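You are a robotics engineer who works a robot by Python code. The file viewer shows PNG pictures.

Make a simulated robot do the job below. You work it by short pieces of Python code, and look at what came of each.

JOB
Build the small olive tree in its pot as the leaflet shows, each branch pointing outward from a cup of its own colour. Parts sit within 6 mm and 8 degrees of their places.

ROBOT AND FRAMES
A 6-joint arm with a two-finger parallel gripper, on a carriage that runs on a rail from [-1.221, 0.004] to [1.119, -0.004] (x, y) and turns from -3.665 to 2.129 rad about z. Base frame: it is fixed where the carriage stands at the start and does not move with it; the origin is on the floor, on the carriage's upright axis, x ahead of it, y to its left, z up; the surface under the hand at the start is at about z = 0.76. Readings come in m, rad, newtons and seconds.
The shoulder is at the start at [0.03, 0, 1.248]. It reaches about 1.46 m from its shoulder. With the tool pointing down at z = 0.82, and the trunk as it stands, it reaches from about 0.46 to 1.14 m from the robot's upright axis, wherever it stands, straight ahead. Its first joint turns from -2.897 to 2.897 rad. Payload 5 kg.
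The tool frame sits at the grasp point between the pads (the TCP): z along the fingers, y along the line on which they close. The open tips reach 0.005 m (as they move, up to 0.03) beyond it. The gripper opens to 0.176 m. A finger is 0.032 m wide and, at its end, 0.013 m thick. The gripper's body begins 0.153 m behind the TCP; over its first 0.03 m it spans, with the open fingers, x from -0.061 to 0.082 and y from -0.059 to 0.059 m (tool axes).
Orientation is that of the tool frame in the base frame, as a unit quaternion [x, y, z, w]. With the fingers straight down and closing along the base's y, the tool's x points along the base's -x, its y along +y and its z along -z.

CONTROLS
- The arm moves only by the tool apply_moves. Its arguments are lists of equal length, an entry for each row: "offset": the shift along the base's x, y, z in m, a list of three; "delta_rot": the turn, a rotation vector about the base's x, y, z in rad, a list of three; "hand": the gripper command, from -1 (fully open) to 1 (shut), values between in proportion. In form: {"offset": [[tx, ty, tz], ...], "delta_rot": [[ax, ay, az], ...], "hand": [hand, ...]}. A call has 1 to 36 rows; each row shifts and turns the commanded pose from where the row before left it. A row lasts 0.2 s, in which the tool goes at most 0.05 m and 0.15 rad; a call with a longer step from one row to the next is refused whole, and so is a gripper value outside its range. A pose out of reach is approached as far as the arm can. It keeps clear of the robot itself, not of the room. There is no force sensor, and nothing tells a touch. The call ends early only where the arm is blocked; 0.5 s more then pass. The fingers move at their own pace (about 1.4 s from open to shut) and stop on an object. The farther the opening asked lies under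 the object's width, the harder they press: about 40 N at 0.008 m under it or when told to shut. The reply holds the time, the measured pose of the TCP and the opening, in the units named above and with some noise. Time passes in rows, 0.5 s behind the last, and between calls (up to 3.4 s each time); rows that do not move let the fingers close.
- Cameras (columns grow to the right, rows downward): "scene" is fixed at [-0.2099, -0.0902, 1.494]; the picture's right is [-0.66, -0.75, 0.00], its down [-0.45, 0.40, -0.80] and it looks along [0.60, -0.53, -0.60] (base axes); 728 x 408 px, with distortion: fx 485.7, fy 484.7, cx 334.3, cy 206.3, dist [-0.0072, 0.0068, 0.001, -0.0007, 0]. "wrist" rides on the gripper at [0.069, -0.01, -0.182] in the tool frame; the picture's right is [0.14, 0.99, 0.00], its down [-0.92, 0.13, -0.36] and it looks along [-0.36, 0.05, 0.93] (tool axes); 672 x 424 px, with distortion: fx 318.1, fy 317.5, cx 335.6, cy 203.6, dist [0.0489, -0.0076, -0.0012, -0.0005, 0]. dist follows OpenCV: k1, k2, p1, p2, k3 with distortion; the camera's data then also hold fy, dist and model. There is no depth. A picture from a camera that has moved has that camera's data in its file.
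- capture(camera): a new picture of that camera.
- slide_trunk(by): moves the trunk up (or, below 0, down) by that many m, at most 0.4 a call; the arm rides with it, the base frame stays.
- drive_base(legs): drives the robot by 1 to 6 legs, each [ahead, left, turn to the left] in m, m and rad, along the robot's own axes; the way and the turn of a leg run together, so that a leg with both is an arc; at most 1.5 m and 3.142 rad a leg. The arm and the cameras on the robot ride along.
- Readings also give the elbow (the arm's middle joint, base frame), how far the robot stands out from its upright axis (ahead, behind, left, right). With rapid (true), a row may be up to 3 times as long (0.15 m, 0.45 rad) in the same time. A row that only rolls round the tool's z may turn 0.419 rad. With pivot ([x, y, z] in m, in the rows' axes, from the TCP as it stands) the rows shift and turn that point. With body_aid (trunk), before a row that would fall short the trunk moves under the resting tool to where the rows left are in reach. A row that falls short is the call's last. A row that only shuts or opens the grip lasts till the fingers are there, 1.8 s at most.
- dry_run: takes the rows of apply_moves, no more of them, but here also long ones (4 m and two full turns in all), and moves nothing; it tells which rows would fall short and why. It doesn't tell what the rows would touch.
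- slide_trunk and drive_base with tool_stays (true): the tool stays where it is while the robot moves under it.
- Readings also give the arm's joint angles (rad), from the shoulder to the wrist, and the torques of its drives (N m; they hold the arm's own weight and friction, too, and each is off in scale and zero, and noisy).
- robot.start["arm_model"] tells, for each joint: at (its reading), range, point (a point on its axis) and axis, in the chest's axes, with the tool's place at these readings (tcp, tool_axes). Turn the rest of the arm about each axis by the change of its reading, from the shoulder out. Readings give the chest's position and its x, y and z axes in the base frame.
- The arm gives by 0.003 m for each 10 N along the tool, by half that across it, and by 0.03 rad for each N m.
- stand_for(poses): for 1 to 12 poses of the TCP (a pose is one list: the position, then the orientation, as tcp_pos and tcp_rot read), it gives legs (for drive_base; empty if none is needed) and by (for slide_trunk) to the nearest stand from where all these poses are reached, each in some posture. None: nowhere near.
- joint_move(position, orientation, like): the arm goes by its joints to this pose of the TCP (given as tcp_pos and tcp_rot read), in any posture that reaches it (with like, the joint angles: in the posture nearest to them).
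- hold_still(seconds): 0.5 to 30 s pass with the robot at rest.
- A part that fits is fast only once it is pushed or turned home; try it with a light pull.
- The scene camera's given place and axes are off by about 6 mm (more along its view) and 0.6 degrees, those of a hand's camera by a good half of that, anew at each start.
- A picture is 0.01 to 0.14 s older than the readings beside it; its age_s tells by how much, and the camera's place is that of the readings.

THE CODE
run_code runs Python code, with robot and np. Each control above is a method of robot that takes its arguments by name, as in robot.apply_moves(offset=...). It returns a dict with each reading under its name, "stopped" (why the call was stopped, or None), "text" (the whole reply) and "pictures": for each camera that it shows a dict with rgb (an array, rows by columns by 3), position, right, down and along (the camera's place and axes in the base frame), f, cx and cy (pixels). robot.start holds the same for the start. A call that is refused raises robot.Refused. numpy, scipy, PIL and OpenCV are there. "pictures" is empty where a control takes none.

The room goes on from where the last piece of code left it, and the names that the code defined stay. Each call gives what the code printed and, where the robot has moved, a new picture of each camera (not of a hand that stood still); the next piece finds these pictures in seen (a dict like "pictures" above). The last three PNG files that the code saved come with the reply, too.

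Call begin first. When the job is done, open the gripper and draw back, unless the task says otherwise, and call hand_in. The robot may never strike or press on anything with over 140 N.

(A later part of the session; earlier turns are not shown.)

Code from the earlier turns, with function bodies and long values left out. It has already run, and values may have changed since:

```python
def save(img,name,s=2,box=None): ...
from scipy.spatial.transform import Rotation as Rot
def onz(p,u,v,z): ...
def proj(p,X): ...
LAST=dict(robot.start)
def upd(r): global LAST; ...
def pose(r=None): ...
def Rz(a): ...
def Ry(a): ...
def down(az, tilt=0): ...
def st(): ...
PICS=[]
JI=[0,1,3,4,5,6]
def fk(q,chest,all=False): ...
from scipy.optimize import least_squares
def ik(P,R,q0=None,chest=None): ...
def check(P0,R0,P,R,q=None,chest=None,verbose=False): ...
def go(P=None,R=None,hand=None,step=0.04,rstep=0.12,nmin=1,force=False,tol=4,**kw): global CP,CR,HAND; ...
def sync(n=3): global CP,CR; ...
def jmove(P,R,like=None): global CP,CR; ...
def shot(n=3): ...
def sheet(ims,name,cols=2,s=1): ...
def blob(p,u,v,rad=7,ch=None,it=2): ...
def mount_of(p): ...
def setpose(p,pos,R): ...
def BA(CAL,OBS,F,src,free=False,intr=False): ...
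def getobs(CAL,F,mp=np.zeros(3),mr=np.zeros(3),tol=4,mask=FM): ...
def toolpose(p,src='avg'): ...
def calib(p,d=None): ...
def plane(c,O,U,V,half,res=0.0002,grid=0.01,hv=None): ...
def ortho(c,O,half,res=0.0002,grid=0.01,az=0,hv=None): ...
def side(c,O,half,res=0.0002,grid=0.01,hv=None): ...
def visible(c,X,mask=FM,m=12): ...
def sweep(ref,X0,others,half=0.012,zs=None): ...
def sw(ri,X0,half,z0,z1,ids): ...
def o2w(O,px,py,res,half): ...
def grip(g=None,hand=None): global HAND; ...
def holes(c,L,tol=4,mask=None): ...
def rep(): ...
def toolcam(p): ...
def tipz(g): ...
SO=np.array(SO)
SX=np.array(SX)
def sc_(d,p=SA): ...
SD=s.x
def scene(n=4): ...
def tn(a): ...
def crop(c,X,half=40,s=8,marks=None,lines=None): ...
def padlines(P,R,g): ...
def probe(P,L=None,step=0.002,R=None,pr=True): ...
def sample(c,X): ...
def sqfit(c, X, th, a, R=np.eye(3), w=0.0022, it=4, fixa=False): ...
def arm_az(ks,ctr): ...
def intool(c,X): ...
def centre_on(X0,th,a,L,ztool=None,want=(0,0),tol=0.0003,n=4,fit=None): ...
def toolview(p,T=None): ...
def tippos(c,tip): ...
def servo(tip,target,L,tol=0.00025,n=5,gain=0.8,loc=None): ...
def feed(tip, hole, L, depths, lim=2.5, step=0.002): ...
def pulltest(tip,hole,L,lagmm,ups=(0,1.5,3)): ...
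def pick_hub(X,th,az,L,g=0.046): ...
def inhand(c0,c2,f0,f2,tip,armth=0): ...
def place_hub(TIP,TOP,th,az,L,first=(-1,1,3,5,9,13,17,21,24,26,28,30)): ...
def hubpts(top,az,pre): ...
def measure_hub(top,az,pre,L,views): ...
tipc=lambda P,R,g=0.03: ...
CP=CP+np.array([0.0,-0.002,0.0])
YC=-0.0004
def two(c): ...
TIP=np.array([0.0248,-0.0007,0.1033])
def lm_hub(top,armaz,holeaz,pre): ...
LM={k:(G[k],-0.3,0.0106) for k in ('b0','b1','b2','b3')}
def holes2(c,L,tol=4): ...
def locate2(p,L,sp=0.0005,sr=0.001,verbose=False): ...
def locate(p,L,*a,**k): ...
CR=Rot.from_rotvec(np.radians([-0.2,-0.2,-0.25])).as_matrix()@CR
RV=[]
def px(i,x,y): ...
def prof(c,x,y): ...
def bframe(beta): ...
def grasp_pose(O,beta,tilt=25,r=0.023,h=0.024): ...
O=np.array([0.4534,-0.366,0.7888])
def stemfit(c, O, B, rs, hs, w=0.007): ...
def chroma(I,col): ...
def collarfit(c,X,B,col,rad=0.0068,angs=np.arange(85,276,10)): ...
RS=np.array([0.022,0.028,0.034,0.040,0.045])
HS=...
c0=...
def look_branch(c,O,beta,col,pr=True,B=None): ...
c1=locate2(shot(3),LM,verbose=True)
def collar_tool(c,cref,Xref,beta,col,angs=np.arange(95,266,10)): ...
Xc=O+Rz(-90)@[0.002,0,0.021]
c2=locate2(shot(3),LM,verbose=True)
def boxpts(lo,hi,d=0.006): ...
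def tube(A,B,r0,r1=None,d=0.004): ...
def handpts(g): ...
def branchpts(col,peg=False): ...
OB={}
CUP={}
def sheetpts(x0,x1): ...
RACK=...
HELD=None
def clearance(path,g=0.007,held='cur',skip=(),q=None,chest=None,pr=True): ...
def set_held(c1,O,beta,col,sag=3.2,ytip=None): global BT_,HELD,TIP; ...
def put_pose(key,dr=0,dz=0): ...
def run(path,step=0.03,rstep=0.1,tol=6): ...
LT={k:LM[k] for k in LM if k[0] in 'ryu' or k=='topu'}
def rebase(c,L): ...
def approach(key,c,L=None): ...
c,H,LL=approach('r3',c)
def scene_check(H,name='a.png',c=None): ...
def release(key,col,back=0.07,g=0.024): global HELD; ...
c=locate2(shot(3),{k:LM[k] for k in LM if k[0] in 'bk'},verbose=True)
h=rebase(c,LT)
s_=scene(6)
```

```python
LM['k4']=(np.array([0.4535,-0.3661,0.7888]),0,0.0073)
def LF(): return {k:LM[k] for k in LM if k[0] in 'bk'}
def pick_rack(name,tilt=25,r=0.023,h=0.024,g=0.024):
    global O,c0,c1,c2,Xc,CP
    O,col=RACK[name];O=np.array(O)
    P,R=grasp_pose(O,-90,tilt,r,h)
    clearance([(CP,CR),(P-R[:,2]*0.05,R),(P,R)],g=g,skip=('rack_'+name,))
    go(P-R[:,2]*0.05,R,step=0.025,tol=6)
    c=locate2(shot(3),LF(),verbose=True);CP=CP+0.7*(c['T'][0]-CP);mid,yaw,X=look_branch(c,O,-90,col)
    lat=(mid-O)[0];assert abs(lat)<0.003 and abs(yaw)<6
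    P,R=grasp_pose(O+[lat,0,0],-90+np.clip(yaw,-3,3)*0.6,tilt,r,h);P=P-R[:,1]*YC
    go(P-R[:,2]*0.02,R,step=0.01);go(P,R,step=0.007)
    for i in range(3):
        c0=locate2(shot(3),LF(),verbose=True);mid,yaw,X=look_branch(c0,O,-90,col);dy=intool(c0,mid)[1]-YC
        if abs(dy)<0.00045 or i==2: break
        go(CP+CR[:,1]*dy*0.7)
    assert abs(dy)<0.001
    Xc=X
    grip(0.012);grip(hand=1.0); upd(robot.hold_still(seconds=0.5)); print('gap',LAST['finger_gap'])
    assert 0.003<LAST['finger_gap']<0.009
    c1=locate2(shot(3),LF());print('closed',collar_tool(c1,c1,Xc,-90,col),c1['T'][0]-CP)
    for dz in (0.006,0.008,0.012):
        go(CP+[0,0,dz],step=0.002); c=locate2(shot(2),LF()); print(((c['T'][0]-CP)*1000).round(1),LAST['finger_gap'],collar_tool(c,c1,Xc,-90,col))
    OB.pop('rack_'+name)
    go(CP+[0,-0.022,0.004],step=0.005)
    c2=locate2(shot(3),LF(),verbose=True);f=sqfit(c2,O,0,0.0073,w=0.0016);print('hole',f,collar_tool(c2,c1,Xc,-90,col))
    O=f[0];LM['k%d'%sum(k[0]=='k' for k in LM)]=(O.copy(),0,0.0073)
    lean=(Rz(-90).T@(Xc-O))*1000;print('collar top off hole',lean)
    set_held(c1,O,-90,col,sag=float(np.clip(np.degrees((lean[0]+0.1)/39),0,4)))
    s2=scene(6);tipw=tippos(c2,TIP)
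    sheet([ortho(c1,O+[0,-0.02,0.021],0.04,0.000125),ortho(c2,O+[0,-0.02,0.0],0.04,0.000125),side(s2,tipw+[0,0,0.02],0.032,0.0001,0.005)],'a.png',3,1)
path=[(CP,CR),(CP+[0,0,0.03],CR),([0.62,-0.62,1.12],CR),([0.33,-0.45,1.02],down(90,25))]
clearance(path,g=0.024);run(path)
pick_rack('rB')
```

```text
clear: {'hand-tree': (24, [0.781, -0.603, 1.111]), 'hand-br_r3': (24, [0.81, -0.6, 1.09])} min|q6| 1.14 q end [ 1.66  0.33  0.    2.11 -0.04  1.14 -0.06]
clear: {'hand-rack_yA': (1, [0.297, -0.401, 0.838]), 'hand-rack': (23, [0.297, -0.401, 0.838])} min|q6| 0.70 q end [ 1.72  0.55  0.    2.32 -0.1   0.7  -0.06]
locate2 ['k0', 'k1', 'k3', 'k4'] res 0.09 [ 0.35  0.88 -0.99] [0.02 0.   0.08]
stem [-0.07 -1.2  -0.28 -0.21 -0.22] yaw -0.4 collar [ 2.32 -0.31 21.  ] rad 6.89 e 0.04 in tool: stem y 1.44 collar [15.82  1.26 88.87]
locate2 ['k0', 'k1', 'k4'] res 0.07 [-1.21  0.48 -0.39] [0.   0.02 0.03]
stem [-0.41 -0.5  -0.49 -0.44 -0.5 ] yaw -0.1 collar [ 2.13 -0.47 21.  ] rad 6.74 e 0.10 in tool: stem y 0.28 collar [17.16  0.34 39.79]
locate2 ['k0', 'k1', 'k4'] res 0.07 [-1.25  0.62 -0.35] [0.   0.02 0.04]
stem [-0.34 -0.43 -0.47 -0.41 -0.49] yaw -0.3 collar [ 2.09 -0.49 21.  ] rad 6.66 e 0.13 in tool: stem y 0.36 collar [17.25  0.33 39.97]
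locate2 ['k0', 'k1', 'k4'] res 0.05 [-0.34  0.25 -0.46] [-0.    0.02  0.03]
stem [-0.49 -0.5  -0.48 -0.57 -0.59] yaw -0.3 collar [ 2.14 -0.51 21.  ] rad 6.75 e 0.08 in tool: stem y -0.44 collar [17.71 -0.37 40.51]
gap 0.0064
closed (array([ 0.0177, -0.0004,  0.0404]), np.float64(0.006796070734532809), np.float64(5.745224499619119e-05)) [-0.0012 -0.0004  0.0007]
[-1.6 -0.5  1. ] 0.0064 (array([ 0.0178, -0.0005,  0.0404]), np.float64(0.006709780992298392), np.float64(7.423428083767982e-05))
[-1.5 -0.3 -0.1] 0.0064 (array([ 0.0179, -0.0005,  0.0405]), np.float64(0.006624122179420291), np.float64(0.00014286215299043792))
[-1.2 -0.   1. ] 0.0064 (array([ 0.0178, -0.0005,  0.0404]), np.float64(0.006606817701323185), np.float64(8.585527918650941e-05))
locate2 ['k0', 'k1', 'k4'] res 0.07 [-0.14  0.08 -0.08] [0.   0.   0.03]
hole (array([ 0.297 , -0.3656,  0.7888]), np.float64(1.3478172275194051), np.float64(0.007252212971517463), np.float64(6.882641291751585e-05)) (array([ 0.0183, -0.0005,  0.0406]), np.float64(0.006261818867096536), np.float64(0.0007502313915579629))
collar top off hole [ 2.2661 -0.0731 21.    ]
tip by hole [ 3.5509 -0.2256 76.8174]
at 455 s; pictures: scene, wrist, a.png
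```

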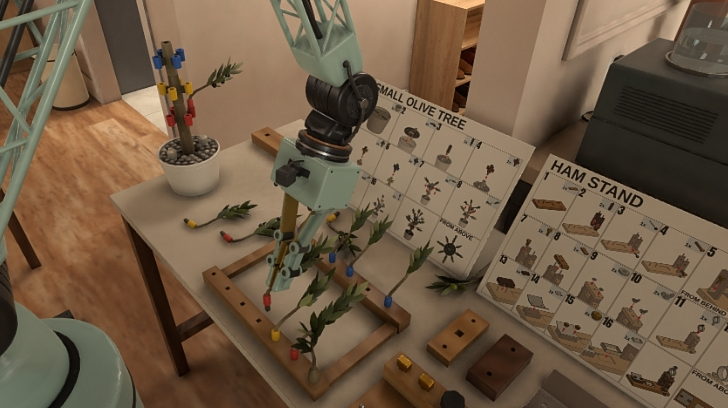

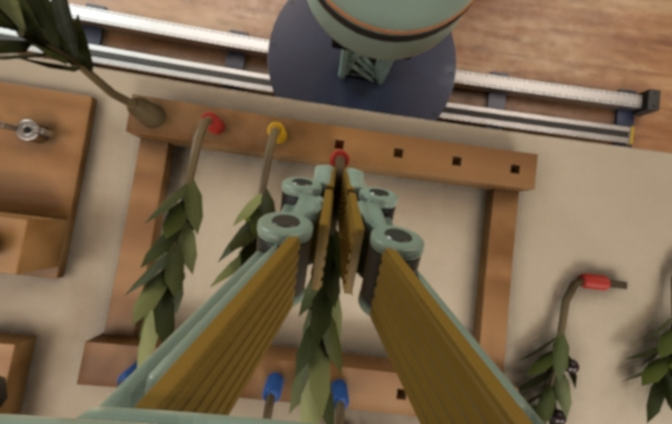

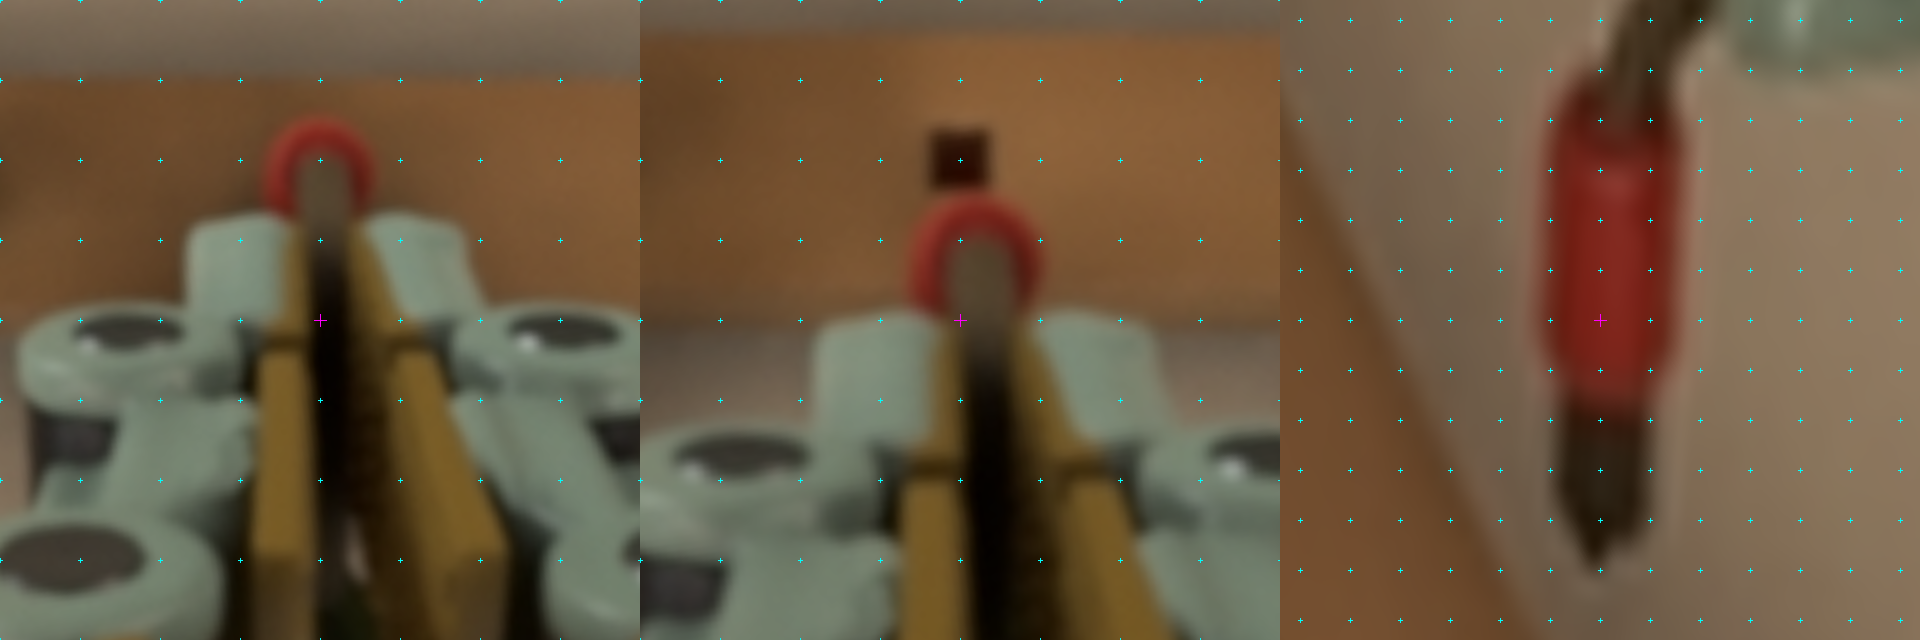

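```python
def safe(path,g=0.007,m=0.012,**k):
    b=clearance(path,g,**k); bad={a:v for a,v in b.items() if v[0]<m}
    assert not bad,bad
P,R=put_pose('r2',0.06,0.004)
path=[(CP,CR),(np.r_[CP[:2],1.06],CR),([0.58,-0.50,1.06],R),(P,R)]
safe(path);run(path)
def come_in(key,dr=0.028):
    go(*put_pose(key,dr,0.004),step=0.01,tol=6)
    c=locate2(shot(3),LM,verbose=True);print(((c['T'][0]-CP)*1000).round(1),np.degrees(Rot.from_matrix(c['T'][1]@CR.T).as_rotvec()).round(2),collar_tool(c,c1,Xc,-90,key[0]))
    return approach(key,c)
c,H,LL=come_in('r2')
scene_check(H,c=c)
```

```text
clear: {'hand-rack_yA': (11, [0.299, -0.423, 0.883]), 'held-rack': (26, [0.299, -0.423, 0.883]), 'held-rack_yA': (1, [0.299, -0.423, 0.883])} min|q6| 0.74 q end [1.25 0.27 0.   2.13 0.56 0.74 1.37]
Traceback (most recent call last):
  File "code70", line 7, in <module>
    safe(path);run(path)
    ~~~~^^^^^^
  File "code70", line 4, in safe
    assert not bad,bad
           ^^^^^^^
AssertionError: {'hand-rack_yA': (np.float64(0.011126286174575149), array([ 0.299, -0.423,  0.883])), 'held-rack_yA': (np.float64(0.0008028717013019506), array([ 0.299, -0.423,  0.883]))}
at 455 s; pictures: none, as the robot has not moved
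```

```python
def come_in(key,dr=0.028):
    go(*put_pose(key,dr,0.004),step=0.01,tol=6)
    c=locate2(shot(3),LM,verbose=True);print(((c['T'][0]-CP)*1000).round(1),np.degrees(Rot.from_matrix(c['T'][1]@CR.T).as_rotvec()).round(2),collar_tool(c,c1,Xc,-90,key[0]))
    return approach(key,c)
go(np.r_[CP[:2],1.06],step=0.015,tol=6)
path=[(CP,CR),([0.58,-0.50,1.06],R),(P,R)]
safe(path);run(path)
c,H,LL=come_in('r2')
scene_check(H,c=c)
```

```text
clear: {} min|q6| 0.74 q end [1.25 0.27 0.   2.13 0.56 0.74 1.37]
locate2 ['b0', 'b1', 'b2', 'b3', 'r2', 'y1', 'y2', 'u2'] res 0.14 [-0.46  1.36 -0.68] [-0.02  0.18 -0.05]
[ 1.1 -0.7  1.5] [-0.08 -0.02 -0.08] (array([0.0174, 0.0001, 0.0403]), np.float64(0.007031784945518848), np.float64(0.0002483722320233715))
hole off nominal [0.41 0.04 0.2 ] ['b0', 'b1', 'b2', 'b3', 'y1', 'y2', 'u2']
 servo d [ 0.87 -0.11  0.21] a [-0.09 -0.13 -0.03]
 servo d [1.02 0.09 0.23] a [-0.09 -0.24 -0.06]
 servo d [-0.37 -0.16  0.25] a [-0.07 -0.14 -0.  ]
 servo d [-0.35 -0.07  0.07] a [-0.07 -0.21 -0.03]
['b1', 'b2', 'b3', 'y1', 'u2']
at 467 s; pictures: scene, wrist, a.png
```

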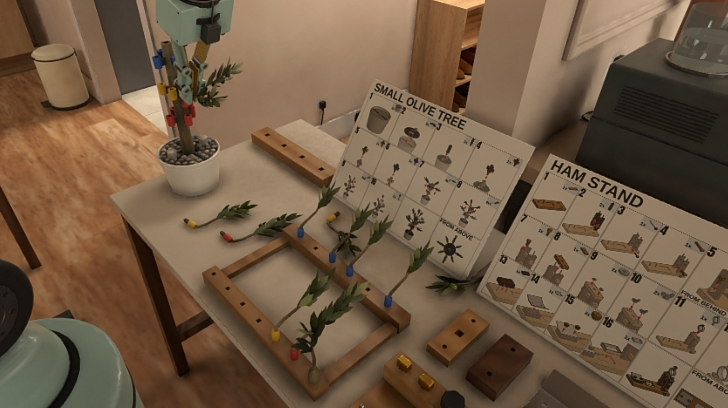

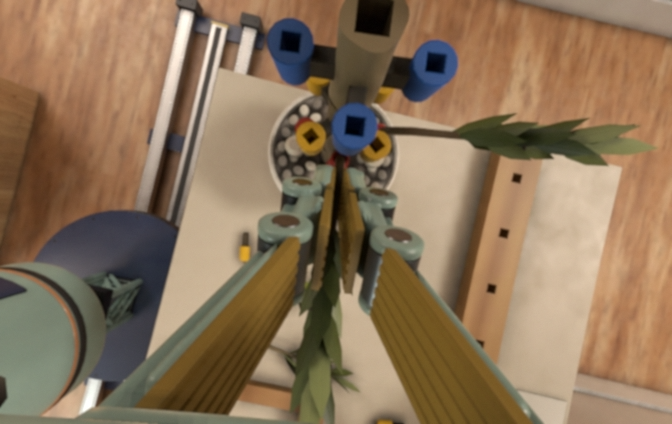

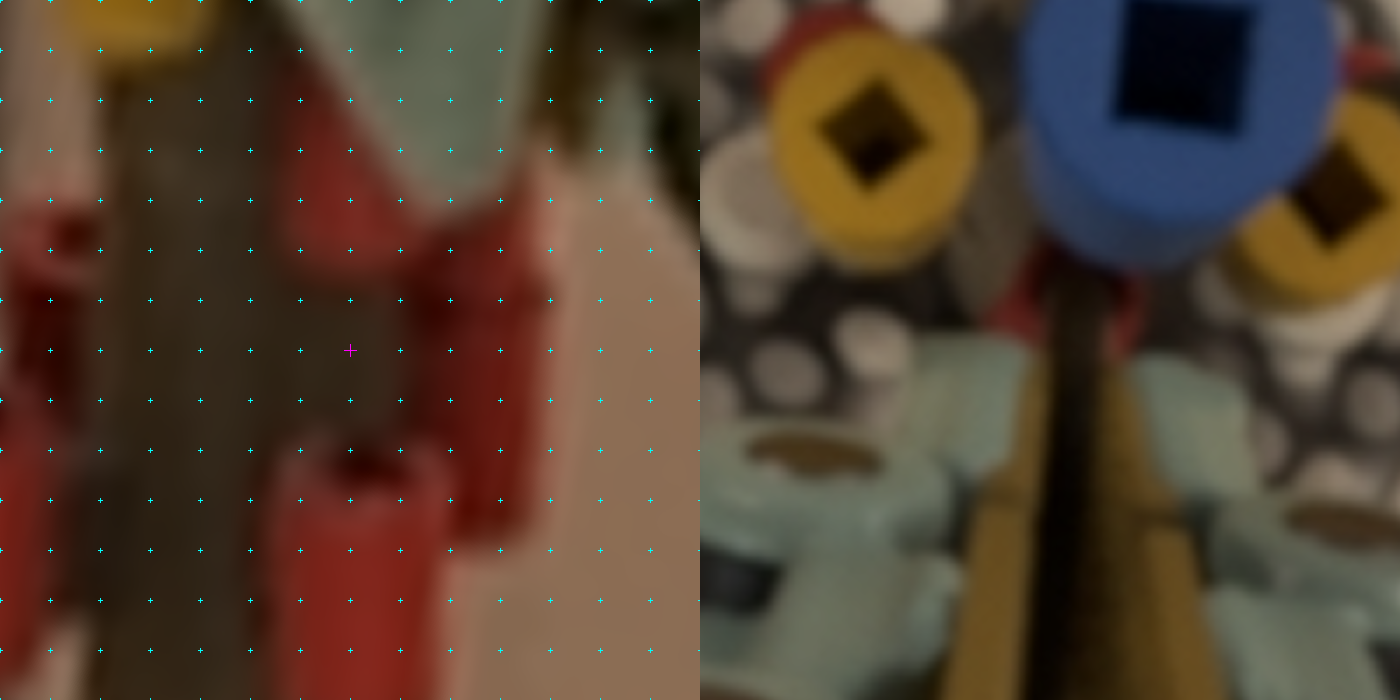

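```python
DEP=(-1,1,3,5,8,11,14,16,17.5,19,20.5)
c=feed(TIP,H,LL,DEP,lim=1.8)
scene_check(H,c=c)
```

```text
ask -1.0 tip [-0.1 -0.6  1.8] lag 0.8 a [-0.01 -0.22 -0.02] tq [ -4.22 -39.67 -22.89   1.12  -0.18  -0.12] 0.0064
ask 1.0 tip [ 0.1 -0.5 -0.5] lag 0.5 a [-0.09 -0.21 -0.05] tq [ -0.67 -39.75 -22.38   1.27  -0.24  -0.22] 0.0064
ask 3.0 tip [ 0.  -0.1 -3.1] lag -0.1 a [-0.14 -0.2  -0.04] tq [ -3.06 -40.4  -24.49   1.15  -0.44  -0.26] 0.0064
ask 5.0 tip [ 0.1 -0.1 -4.3] lag 0.7 a [-0.13 -0.21 -0.03] tq [ -0.97 -38.84 -24.04   1.31  -0.63  -0.28] 0.0064
ask 8.0 tip [-0.4  0.  -6.9] lag 1.1 a [-0.11 -0.23 -0.05] tq [ -3.69 -38.75 -23.39   0.9   -0.18  -0.15] 0.0064
ask 11.0 tip [-0.6 -0.  -9.2] lag 1.8 a [ 0.   -0.21  0.01] tq [ -1.24 -39.55 -22.     1.34  -0.26  -0.31] 0.0064
ask 14.0 tip [ -0.3  -0.  -13.6] lag 0.4 a [-0.1  -0.21 -0.06] tq [ -1.47 -40.08 -21.06   1.41  -0.26  -0.15] 0.0064
ask 16.0 tip [ -0.4   0.1 -15. ] lag 1.0 a [-0.06 -0.2  -0.03] tq [ -0.95 -39.02 -23.82   1.26  -0.29  -0.11] 0.0064
ask 17.5 tip [ -0.2   0.3 -17.5] lag 0.0 a [-0.04 -0.24 -0.06] tq [ -2.02 -40.49 -24.17   0.95  -0.23  -0.42] 0.0064
ask 19.0 tip [ -0.4   0.3 -18.6] lag 0.4 a [-0.12 -0.21 -0.06] tq [ -0.63 -40.22 -22.05   1.18  -0.24  -0.47] 0.0064
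ask 20.5 tip [ -0.1   0.4 -17.9] lag 2.6 a [-0.02 -0.34 -0.05] tq [ -2.33 -38.5  -21.18   1.02  -0.39  -0.26] 0.0064
at 473 s; pictures: scene, wrist, a.png
```

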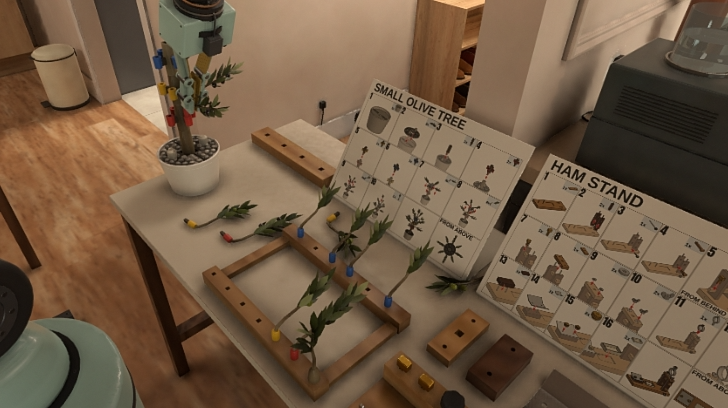

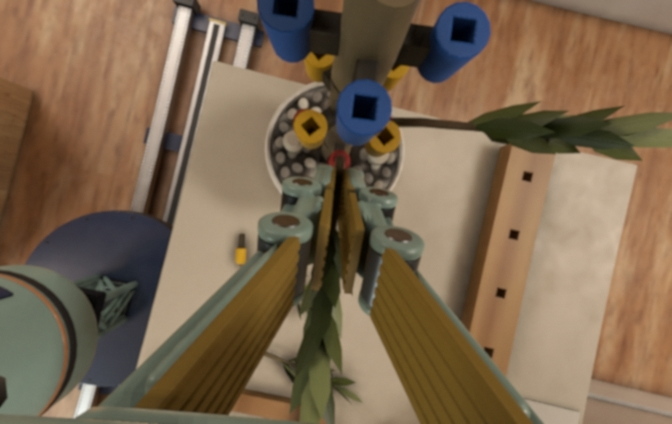

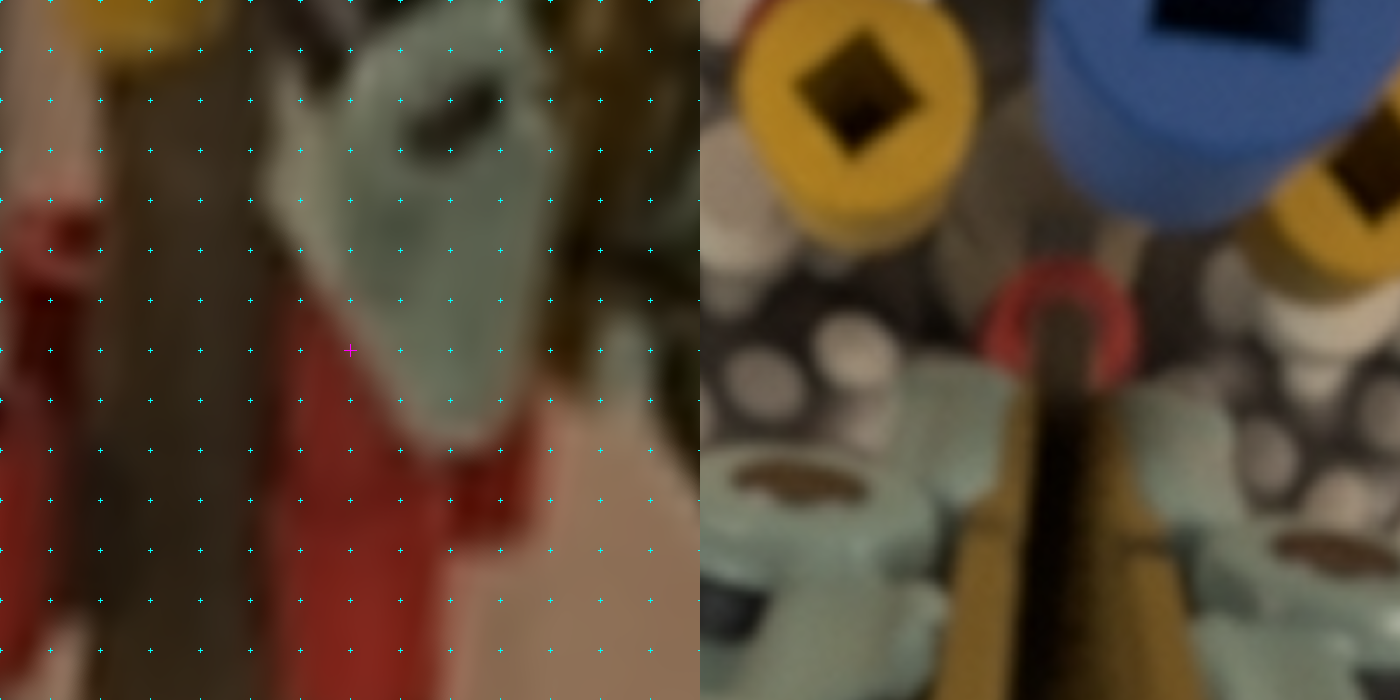

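```python
go(CP+[0,0,0.001],tol=6);release('r2','r')
c=locate2(shot(3),LF(),verbose=True)
h=rebase(c,LT);print({k:((v[0]-LT[k][0])*1000).round(1) for k,v in h.items()})
s_=scene(6);im0=crop(s_,CUP['r2'][0]+[0,-0.03,0.03],70,6)
path=[(CP,CR),(CP+[-0.02,0,0.03],CR),([0.60,-0.44,1.12],down(5,10)),([0.53,-0.44,1.0],down(90,0))]
safe(path,0.024);run(path);grip(0.09)
LV=[]
for P,az,t_ in [([0.53,-0.45,0.88],90,0),([0.53,-0.45,0.88],90,35),([0.53,-0.45,0.88],20,-10),([0.53,-0.45,0.88],160,-10)]:
    path=[(CP,CR),(np.array(P),down(az,t_))]
    try: safe(path,0.09);run(path);LV.append(locate2(shot(3),LF(),verbose=True))
    except AssertionError as e: print('skip',az,t_)
sheet([im0],'b.png',1,1)
sheet([ortho(c,[0.54,-0.48,0.767],0.06,0.00015) for c in LV],'a.png',2,1)
```

```text
locate2 ['b1', 'b2', 'b3'] res 0.04 [ 0.26  0.37 -0.06] [ 0.03 -0.03 -0.  ]
{'y1': array([-0.6, -1.3,  0. ]), 'y2': array([-0.1, -1.4,  0. ]), 'u1': array([-1.1, -1.5,  0. ]), 'u2': array([-0.8, -1.7,  0. ]), 'u3': array([-0.6, -1.4,  0. ])}
clear: {'hand-tree': (33, [0.707, -0.522, 1.09]), 'hand-br_r2': (22, [0.707, -0.522, 1.09])} min|q6| 0.63 q end [1.24 0.16 0.   2.35 0.   0.63 0.33]
clear: {'hand-br_r2': (19, [0.53, -0.45, 0.88])} min|q6| 0.34 q end [1.25 0.37 0.   2.44 0.   0.34 0.32]
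locate2 ['k0', 'k1', 'k4'] res 0.06 [ 0.64  0.92 -0.39] [ 0.01 -0.03 -0.02]
clear: {'hand-br_r2': (9, [0.53, -0.45, 0.88])} min|q6| 0.44 q end [1.34 0.61 0.   2.07 0.15 1.06 0.11]
skip 90 35
clear: {'hand-br_r2': (19, [0.53, -0.45, 0.88])} min|q6| 0.31 q end [ 1.13  0.38  0.    2.44 -0.48  0.38  2.12]
locate2 ['k2', 'k3'] res 0.09 [-0.54  0.74 -0.22] [ 0.02 -0.01 -0.01]
clear: {'hand-br_r2': (33, [0.53, -0.45, 0.88]), 'KIN': (-1000, [1.3, 0.33, 0.0, 2.55, 0.6, 0.12, -0.98])} min|q6| 0.08 q end [ 1.35  0.35  0.    2.51  0.66  0.24 -1.65]
skip 160 -10
at 488 s; pictures: scene, wrist, b.png, a.png
```

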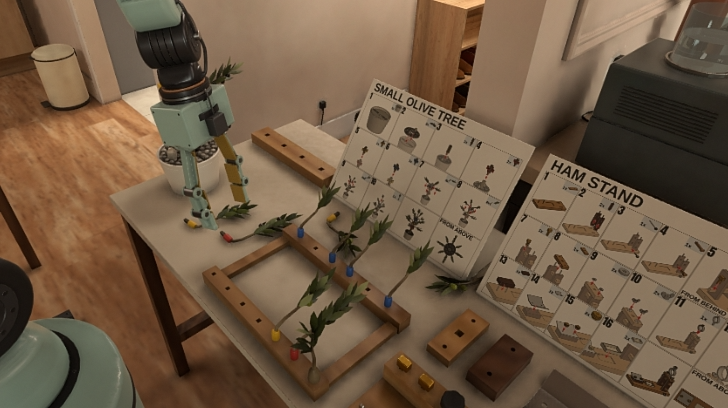

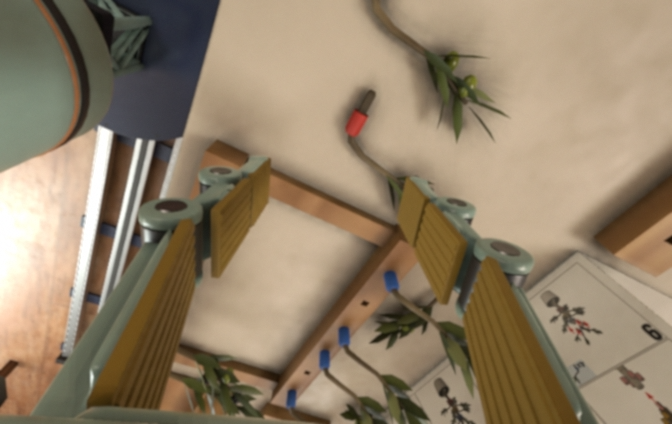

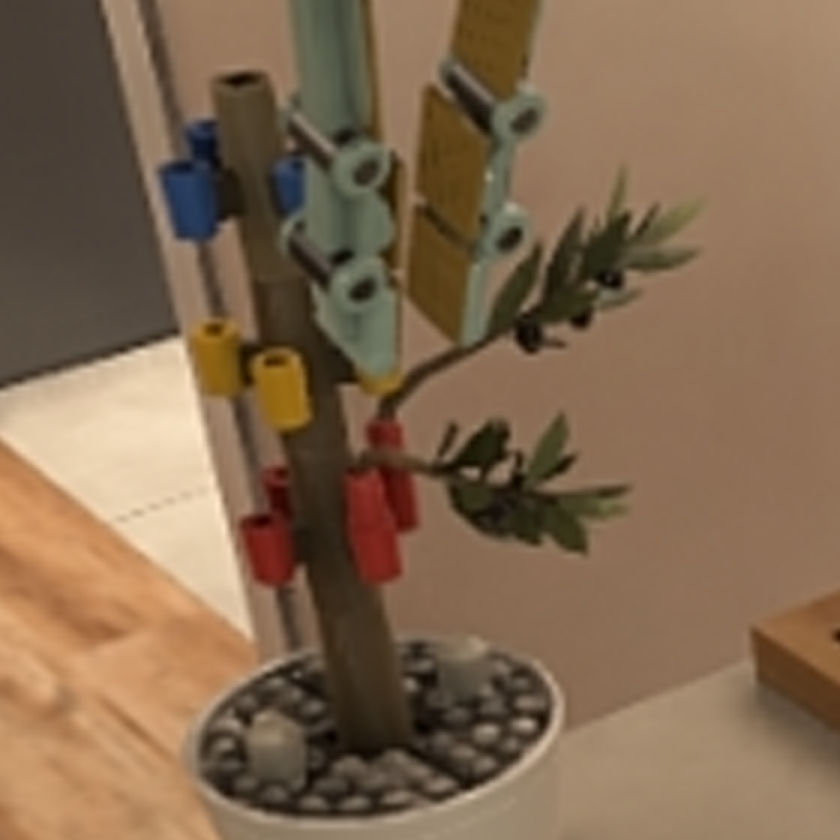

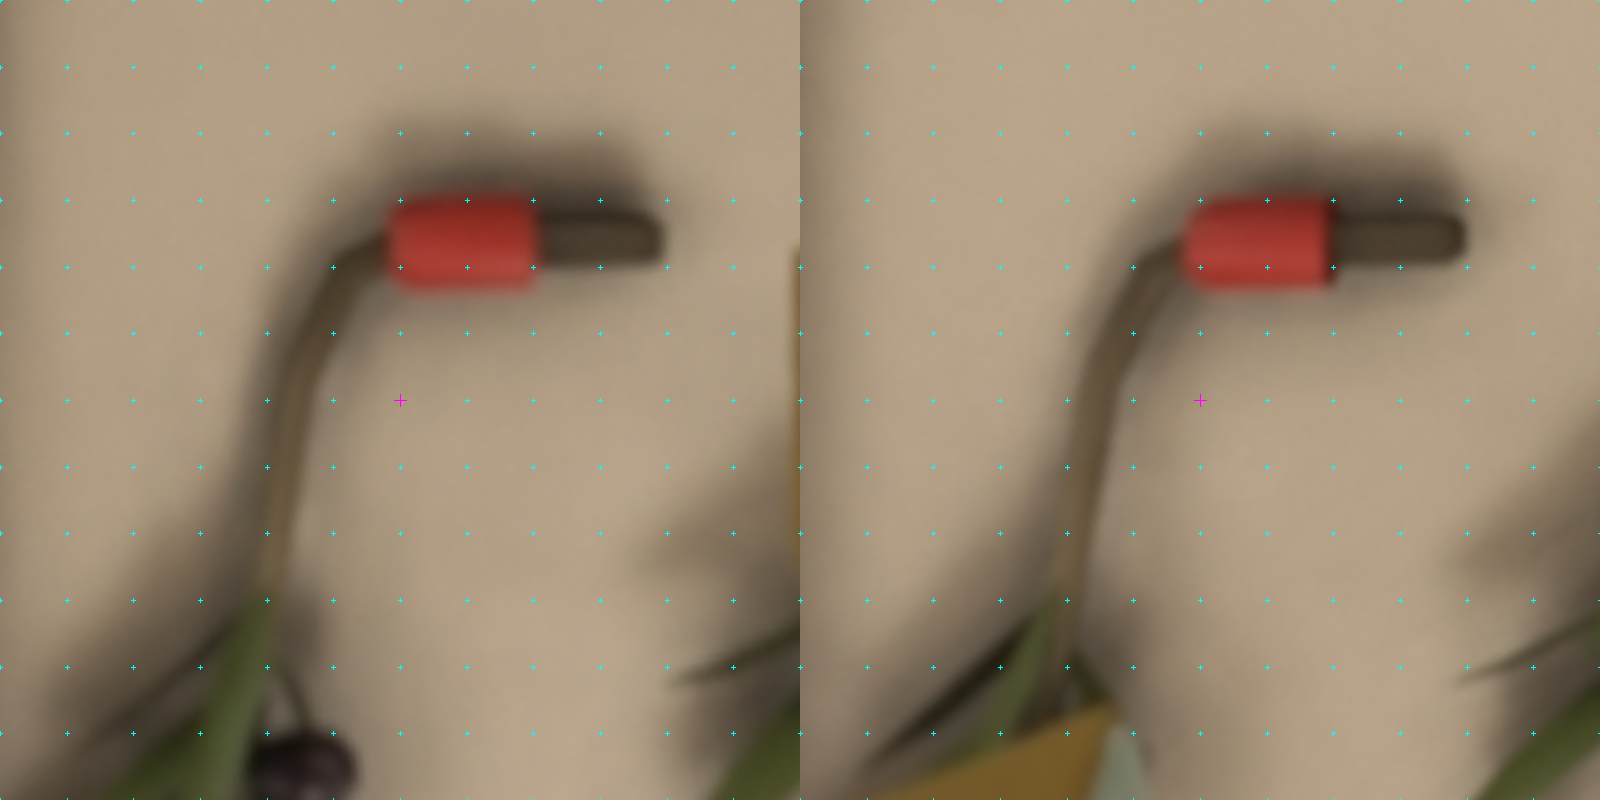

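```python
SCN=[p for p in PICS if p['cam']=='scene']
obs=[(X,uv) for X,uv in zip(SX,SO)]
def scene_obs(p,L,rad=4):
    s=sc_(SD,p);out=[]
    for k,v in L.items():
        u,w=proj(s,v[0])[0];b=blob(s,u,w,rad)
        if b and np.hypot(b[0]-u,b[1]-w)<1.5: out.append((v[0],np.array(b[:2])));print(k,np.round([b[0]-u,b[1]-w],2),end='; ')
    print();return out
s_=scene(8)
obs+=scene_obs(s_,LF())
pt=[p for p in SCN if p['id']>RV[0]['id']][0]
obs+=scene_obs(pt,{k:LM[k] for k in LM if k[0] in 'k' or k=='topu'})
obs+=scene_obs(SCN[-2],{k:LM[k] for k in LM if k[0] in 'k'})
XX=np.array([o[0] for o in obs]);UU=np.array([o[1] for o in obs])
s=least_squares(lambda d:np.r_[(proj(sc_(d),XX)-UU).ravel()/0.15,d[:3]/0.006,d[3:]/0.01],SD,x_scale=0.001,loss='soft_l1')
SD=s.x;print(SD,np.abs(proj(sc_(SD),XX)-UU).mean(0),np.abs(proj(sc_(SD),XX)-UU).max(0))
s_=sc_(SD,PICS[s_['id']])
sheet([ortho(s_,[0.54,-0.48,0.767],0.06,0.00015),ortho(LV[0],[0.54,-0.48,0.767],0.06,0.00015)],'a.png',2,1)
```

```text
b0 [-0.01  0.01]; b1 [0.06 0.03]; b2 [-0.09 -0.  ]; b3 [-0.02 -0.  ]; k0 [ 0.07 -0.04]; k1 [ 0.24 -0.04]; k2 [0.39 0.35]; k3 [0.35 0.15]; k4 [ 0.33 -0.02]; k5 [ 0.14 -0.07]; 
topu [0.65 0.4 ]; k0 [ 0.1  -0.05]; k1 [ 0.25 -0.04]; k2 [0.4  0.35]; k3 [0.4  0.15]; 
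k0 [ 0.05 -0.04]; k1 [ 0.22 -0.03]; k2 [0.35 0.34]; k3 [0.33 0.15]; k4 [ 0.32 -0.01]; k5 [ 0.12 -0.03]; 
[-0.0023  0.0033 -0.0038  0.0059  0.012  -0.0091] [0.1162 0.0873] [0.3434 0.6848]
at 488 s; pictures: a.png
```

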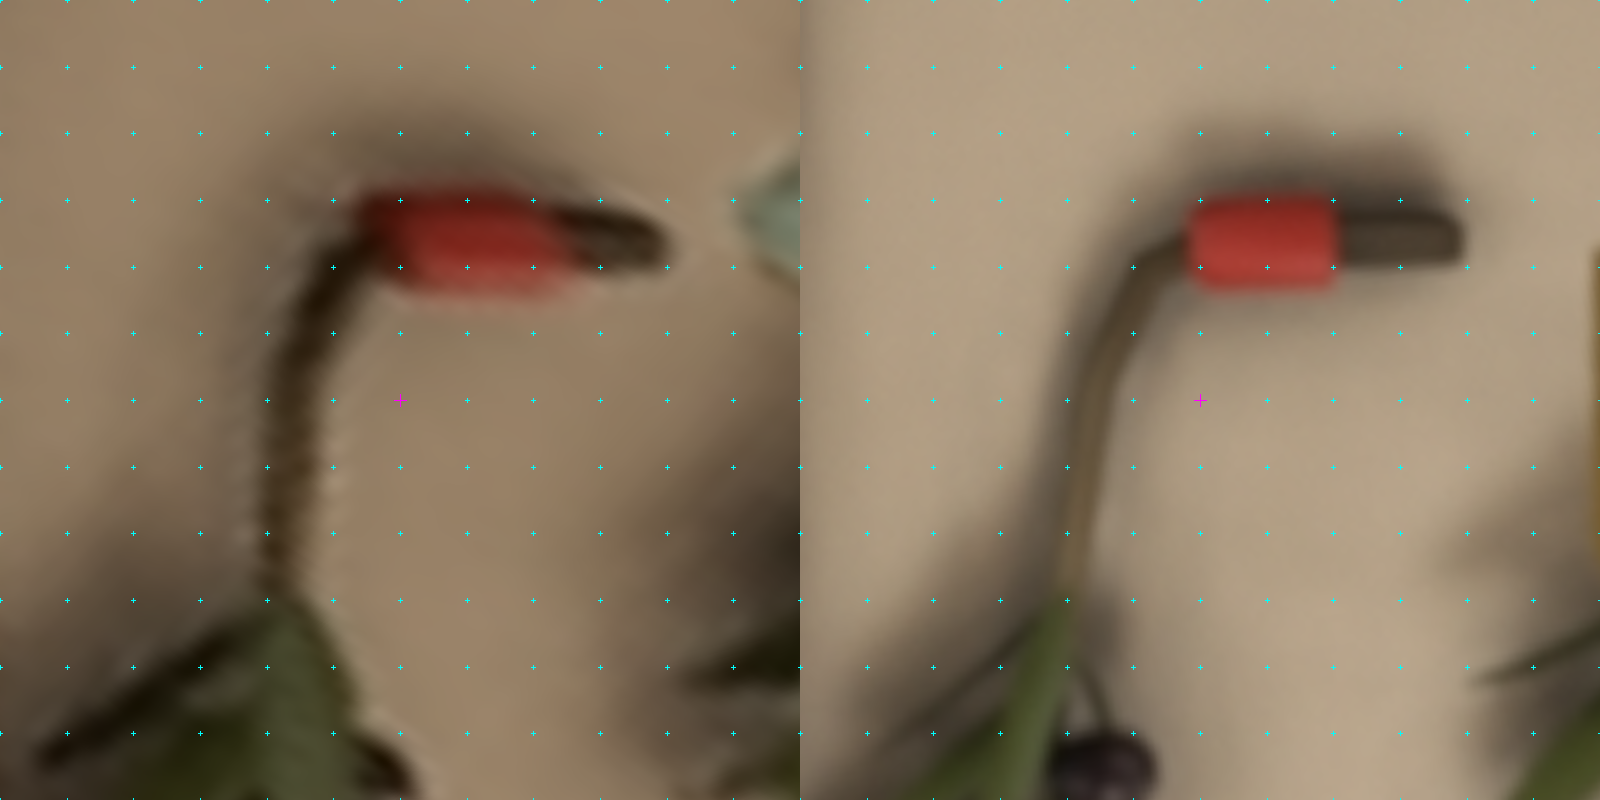

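```python
def lying_frame(O,bet):
    # columns: b (outward), lateral, up(=collar axis) for a branch lying with b at azimuth bet
    b=Rz(bet)[:,0];u=Rz(bet-90)[:,0];return np.stack([b,np.cross(u,b),u],1)
OL=np.array([0.54+0.139*0.15,-0.48+0.159*0.15,0.767]);BL=lying_frame(OL,-88.6);print(BL)
OB['lieY1']=np.array([0.654,-0.421,0.767])+branchpts('y',True)@lying_frame(0,-82).T
OB['lieY2']=np.array([0.452,-0.69,0.767])+branchpts('y',True)@lying_frame(0,-178).T
Rg=down(82);Pg=np.array([0.5227,-0.491,0.7885])
BT_=Rg.T@BL;TIP=Rg.T@(OL-BL[:,2]*0.018-Pg);HELDp=TIP+(branchpts('r',True)+[0,0,.018])@BT_.T;print(TIP,BT_)
clearance([(CP,CR),(Pg+[0,0,.09],Rg),(Pg,Rg)],g=0.016,held=None)
P1,R1=put_pose('r0',0.035,0.004);print(P1,R1)
Rm=Rz(94.1)@Rg
for bx in (0.35,0.2,0.5):
    ch=[bx,0,1.0506];q,_=ik(Pg,Rg,None,ch)
    path=[(Pg+[0,0,0.07],Rg),([0.48,-0.42,1.0],Rg),([0.55,-0.36,1.12],Rz(47)@Rg),([0.72,-0.33,1.12],Rm),([0.86,-0.36,1.08],Rot.from_rotvec(0.5*Rot.from_matrix(R1@Rm.T).as_rotvec()).as_matrix()@Rm),(P1+[0,0.1,0.0],R1),(P1,R1),put_pose('r0',0,0.004)]
    print(bx);clearance(path,held=HELDp,q=q,chest=ch)
```

```text
[[ 0.0244  0.     -0.9997]
 [-0.9997 -0.     -0.0244]
 [-0.      1.     -0.    ]]
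[0.0428 0.0507 0.0215] [[-0.9866  0.     -0.1633]
 [ 0.1633  0.     -0.9866]
 [ 0.     -1.      0.    ]]
clear: {'hand-br_r2': (20, [0.523, -0.491, 0.803]), 'hand-table': (0, [0.523, -0.491, 0.788]), 'hand-lieY1': (28, [0.523, -0.491, 0.788]), 'arm-br_r2': (22, [0.523, -0.491, 0.788]), 'hand-rack': (29, [0.523, -0.491, 0.788])} min|q6| 0.17 q end [1.29 0.56 0.   2.41 0.   0.17 0.42]
[ 0.8942 -0.4834  1.0263] [[-0.982   0.1626  0.0958]
 [-0.0946  0.0157 -0.9954]
 [-0.1633 -0.9866  0.    ]]
0.35
clear: {'hand-br_r2': (25, [0.519, -0.485, 0.871]), 'held-rack_uA': (40, [0.515, -0.478, 0.884]), 'held-br_r2': (31, [0.525, -0.382, 1.076]), 'held-tree': (4, [0.871, -0.486, 1.026]), 'hand-tree': (14, [0.859, -0.487, 1.026]), 'held-br_r3': (27, [0.859, -0.487, 1.026])} min|q6| 0.36 q end [ 0.33  0.74  0.    2.49 -2.    1.61  1.82]
0.2
clear: {'hand-br_r2': (25, [0.519, -0.485, 0.871]), 'held-rack_uA': (40, [0.515, -0.478, 0.884]), 'held-br_r2': (31, [0.525, -0.382, 1.076]), 'held-tree': (4, [0.871, -0.486, 1.026]), 'hand-tree': (14, [0.859, -0.487, 1.026]), 'held-br_r3': (27, [0.859, -0.487, 1.026])} min|q6| 0.43 q end [ 0.25  0.78  0.    2.18 -1.92  1.51  1.57]
0.5
clear: {'hand-br_r2': (25, [0.519, -0.485, 0.871]), 'held-rack_uA': (40, [0.515, -0.478, 0.884]), 'held-br_r2': (31, [0.525, -0.382, 1.076]), 'KIN': (-1000, [0.48, 0.8, 0.0, 2.79, -2.1, 1.81, 2.12]), 'held-tree': (4, [0.871, -0.486, 1.026]), 'hand-tree': (14, [0.859, -0.487, 1.026]), 'held-br_r3': (27, [0.859, -0.487, 1.026])} min|q6| 0.33 q end [ 0.48  0.8   0.    2.79 -2.1   1.81  2.12]
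at 488 s; pictures: none, as the robot has not moved
```

```python
def drive_to(x,stay=False):
    global CP,CR
    bx=LAST['chest position'][0];p0=pose()[0]
    r=upd(robot.drive_base(legs=[[x-bx,0,0]],tool_stays=stay)) if stay else upd(robot.drive_base(legs=[[x-bx,0,0]]))
    CP,CR=pose();print('base',LAST['chest position'],'tcp',CP)
def resync(L=None,gain=1.0):
    global CP,CR
    c=locate2(shot(2),LF() if L is None else L,verbose=True)
    print('resync',((c['T'][0]-CP)*1000).round(1),np.degrees(Rot.from_matrix(c['T'][1]@CR.T).as_rotvec()).round(2))
    CP=CP+gain*(c['T'][0]-CP);CR=Rot.from_rotvec(gain*Rot.from_matrix(c['T'][1]@CR.T).as_rotvec()).as_matrix()@CR
    return c
path=[(CP,CR),(Pg+[-0.03,0.02,.17],Rg)];safe(path,0.09);run(path);grip(0.016)
drive_to(0.25,True);resync()
path=[(CP,CR),(Pg+[0,0,.05],Rg)];safe(path,0.016);run(path)
go(Pg+[0,0,0.02],step=0.01);c=resync(gain=0.8)
def lie_stem(c,OL,BL,col,pr=True):
    # in-plane offsets of a lying stem: frame with b along the stem chord
    hs=HS[col];k=np.polyfit(RS,hs,1);A=OL+BL@[0.0,0,k[1]];d=BL@[1,0,k[0]];d/=np.linalg.norm(d)
    B=np.stack([d,np.cross([0,0,1],d),[0,0,1]],1);sf=stemfit(c,A,B,RS,np.zeros(5))
    m=np.median(sf[:,0]);ok=np.abs(sf[:,0]-m)<0.0015;kk=np.polyfit(RS[ok],sf[ok,0],1)
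    mid=A+B@[0.034,np.polyval(kk,0.034),0];az=np.degrees(np.arctan2(d[1],d[0])+kk[0])
    if pr: print('stem',(sf[:,0]*1000).round(1),(sf[:,1]*1000).round(1),'mid',mid,'az %.1f'%az,'in tool',(intool(c,mid)*1000).round(1))
    return mid,az
mid,az=lie_stem(c,OL,BL,'r')
save(ortho(c,[0.54,-0.48,0.767],0.06,0.00015),'a.png',1)
```

```text
clear: {'hand-br_r2': (32, [0.527, -0.452, 0.886])} min|q6| 0.38 q end [1.34 0.25 0.   2.35 0.   0.54 0.37]
base [0.2494, 0.0006, 1.0504] tcp [ 0.4919 -0.4695  0.9585]
locate2 ['b2', 'b3', 'k0', 'k1', 'k2', 'k3', 'k4', 'k5'] res 0.2 [-0.45 -0.56  0.5 ] [ 0.03 -0.09 -0.02]
resync [-0.6 -1.6  0.6] [ 0.03 -0.14 -0.07]
clear: {'hand-br_r2': (21, [0.523, -0.491, 0.839])} min|q6| 0.34 q end [ 1.11  0.5   0.    2.3  -0.    0.34  0.6 ]
locate2 ['k3'] res 0.02 [ 0.34  0.3  -0.51] [ 0.01 -0.02 -0.  ]
resync [ 2.  -0.3  0.4] [-0.05  0.18  0.15]
stem [-0.6 -0.8 -1.2 -1.3 -1.5] [5.2 4.8 5.  5.  5.1] mid [ 0.523  -0.4906  0.767 ] az -99.2 in tool [ 0.6 -1.6 41.9]
at 498 s; pictures: scene, wrist, a.png
```

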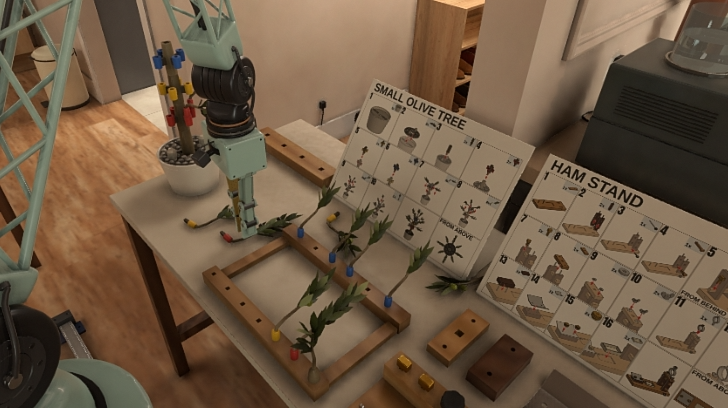

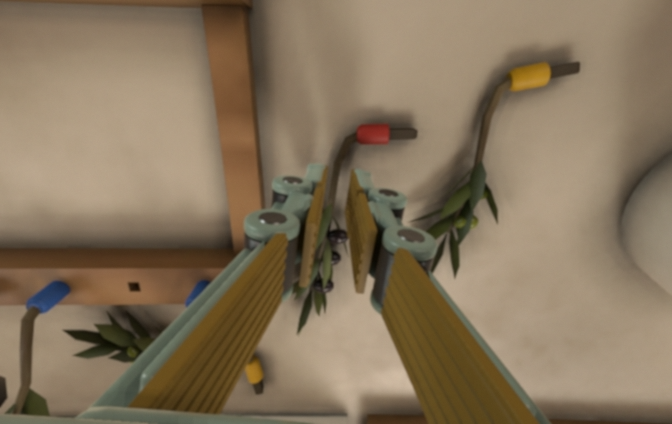

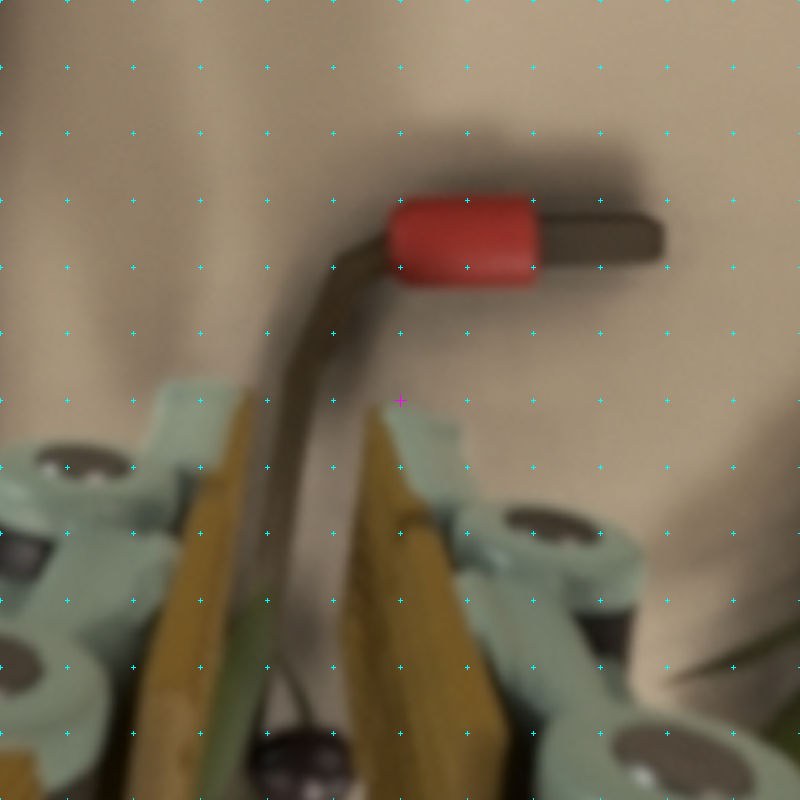

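```python
def touch_table(Pxy,zs=(0.795,0.791,0.7895,0.788,0.7865,0.785,0.7835)):
    base=[]
    for z in zs:
        go([Pxy[0],Pxy[1],z],step=0.003,tol=8);c=locate2(shot(1),LF());e=(c['T'][0]-CP)*1000
        fz=fk(LAST['joint angles'],np.array(LAST['chest position']))[0][2]
        print(z,'e',e.round(1),'fk z %.4f'%fz,'tq',np.array(LAST['joint torques'])[JI])
        base.append(fz-z)
        if len(base)>2 and base[-1]-np.mean(base[:2])>0.0017: break
    return fz-np.mean(base[:2])
Rg=down(81.3);Pg=mid-Rg[:,1]*YC+Rg[:,0]*0.001
go([Pg[0],Pg[1],0.80],Rg,step=0.005)
zt=touch_table(Pg);print(zt)
```

```text
0.795 e [ 0.2 -0.2 -1. ] fk z 0.7954 tq [ -2.68 -47.3  -11.3    0.04  -0.23  -0.44]
0.791 e [-0.7  0.3 -0.6] fk z 0.7911 tq [  0.27 -45.65 -12.85   0.33  -0.67  -0.3 ]
0.7895 e [-0.4  0.3 -1.4] fk z 0.7894 tq [ -2.37 -47.04 -11.2    0.2   -0.35  -0.23]
0.788 e [-0.5  0.2 -0.9] fk z 0.7884 tq [ -1.79 -47.06 -11.63   0.26  -0.27  -0.3 ]
0.7865 e [-0.6  0.3 -0.1] fk z 0.7870 tq [ -2.73 -44.83 -10.2    0.34  -0.59  -0.14]
0.785 e [-0.6  0.3  1.3] fk z 0.7871 tq [ -1.46 -42.88  -9.78   0.34  -0.73  -0.65]
0.7868276809881012
at 502 s; pictures: scene, wrist
```

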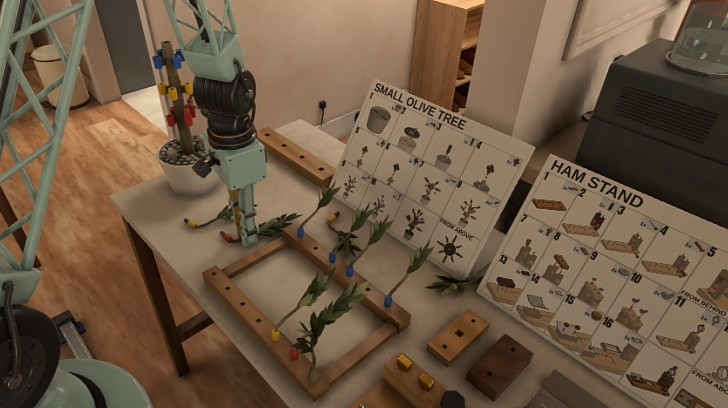

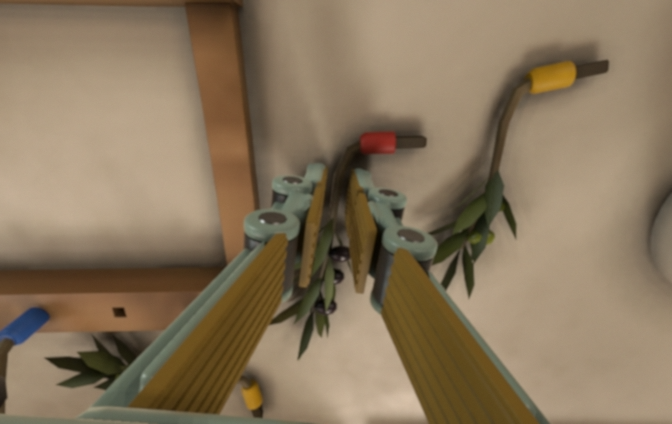

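```python
go([Pg[0],Pg[1],0.7879],step=0.002,tol=8)
c0=locate2(shot(3),LF());lie_stem(c0,OL,BL,'r');print(c0['T'][0])
grip(hand=1.0);upd(robot.hold_still(seconds=0.5));print(LAST['finger_gap'])
c1=locate2(shot(3),LF());s1=scene(6)
go(CP+[0,0,0.012],step=0.002);upd(robot.hold_still(seconds=1.0));print(LAST['finger_gap'])
c2=locate2(shot(3),LF());s2=scene(6)
zt_=c1['T'][0][2]-0.767;print(zt_)
def toolplane(c,z,ctr=(0.025,0.02),half=0.045,res=0.00015): return plane(toolview(c),[ctr[0],ctr[1],z],[0,1,0],[1,0,0],half,res,0.005)
sheet([toolplane(c,zt_) for c in (c0,c1,c2)],'a.png',3,1)
sheet([ortho(s1,[0.54,-0.48,0.767],0.06,0.00015),ortho(s2,[0.54,-0.48,c2['T'][0][2]-zt_],0.06,0.00015)],'b.png',2,1)
```

```text
stem [ 4.3  3.9  2.5  0.7 -1.3] [4.4 4.7 6.3 1.3 4.9] mid [ 0.5265 -0.491   0.767 ] az -110.8 in tool [-0.4  4.1 20.9]
[ 0.5226 -0.4899  0.7879]
0.0071
0.0071
0.020758763532223723
at 507 s; pictures: scene, wrist, a.png, b.png
```

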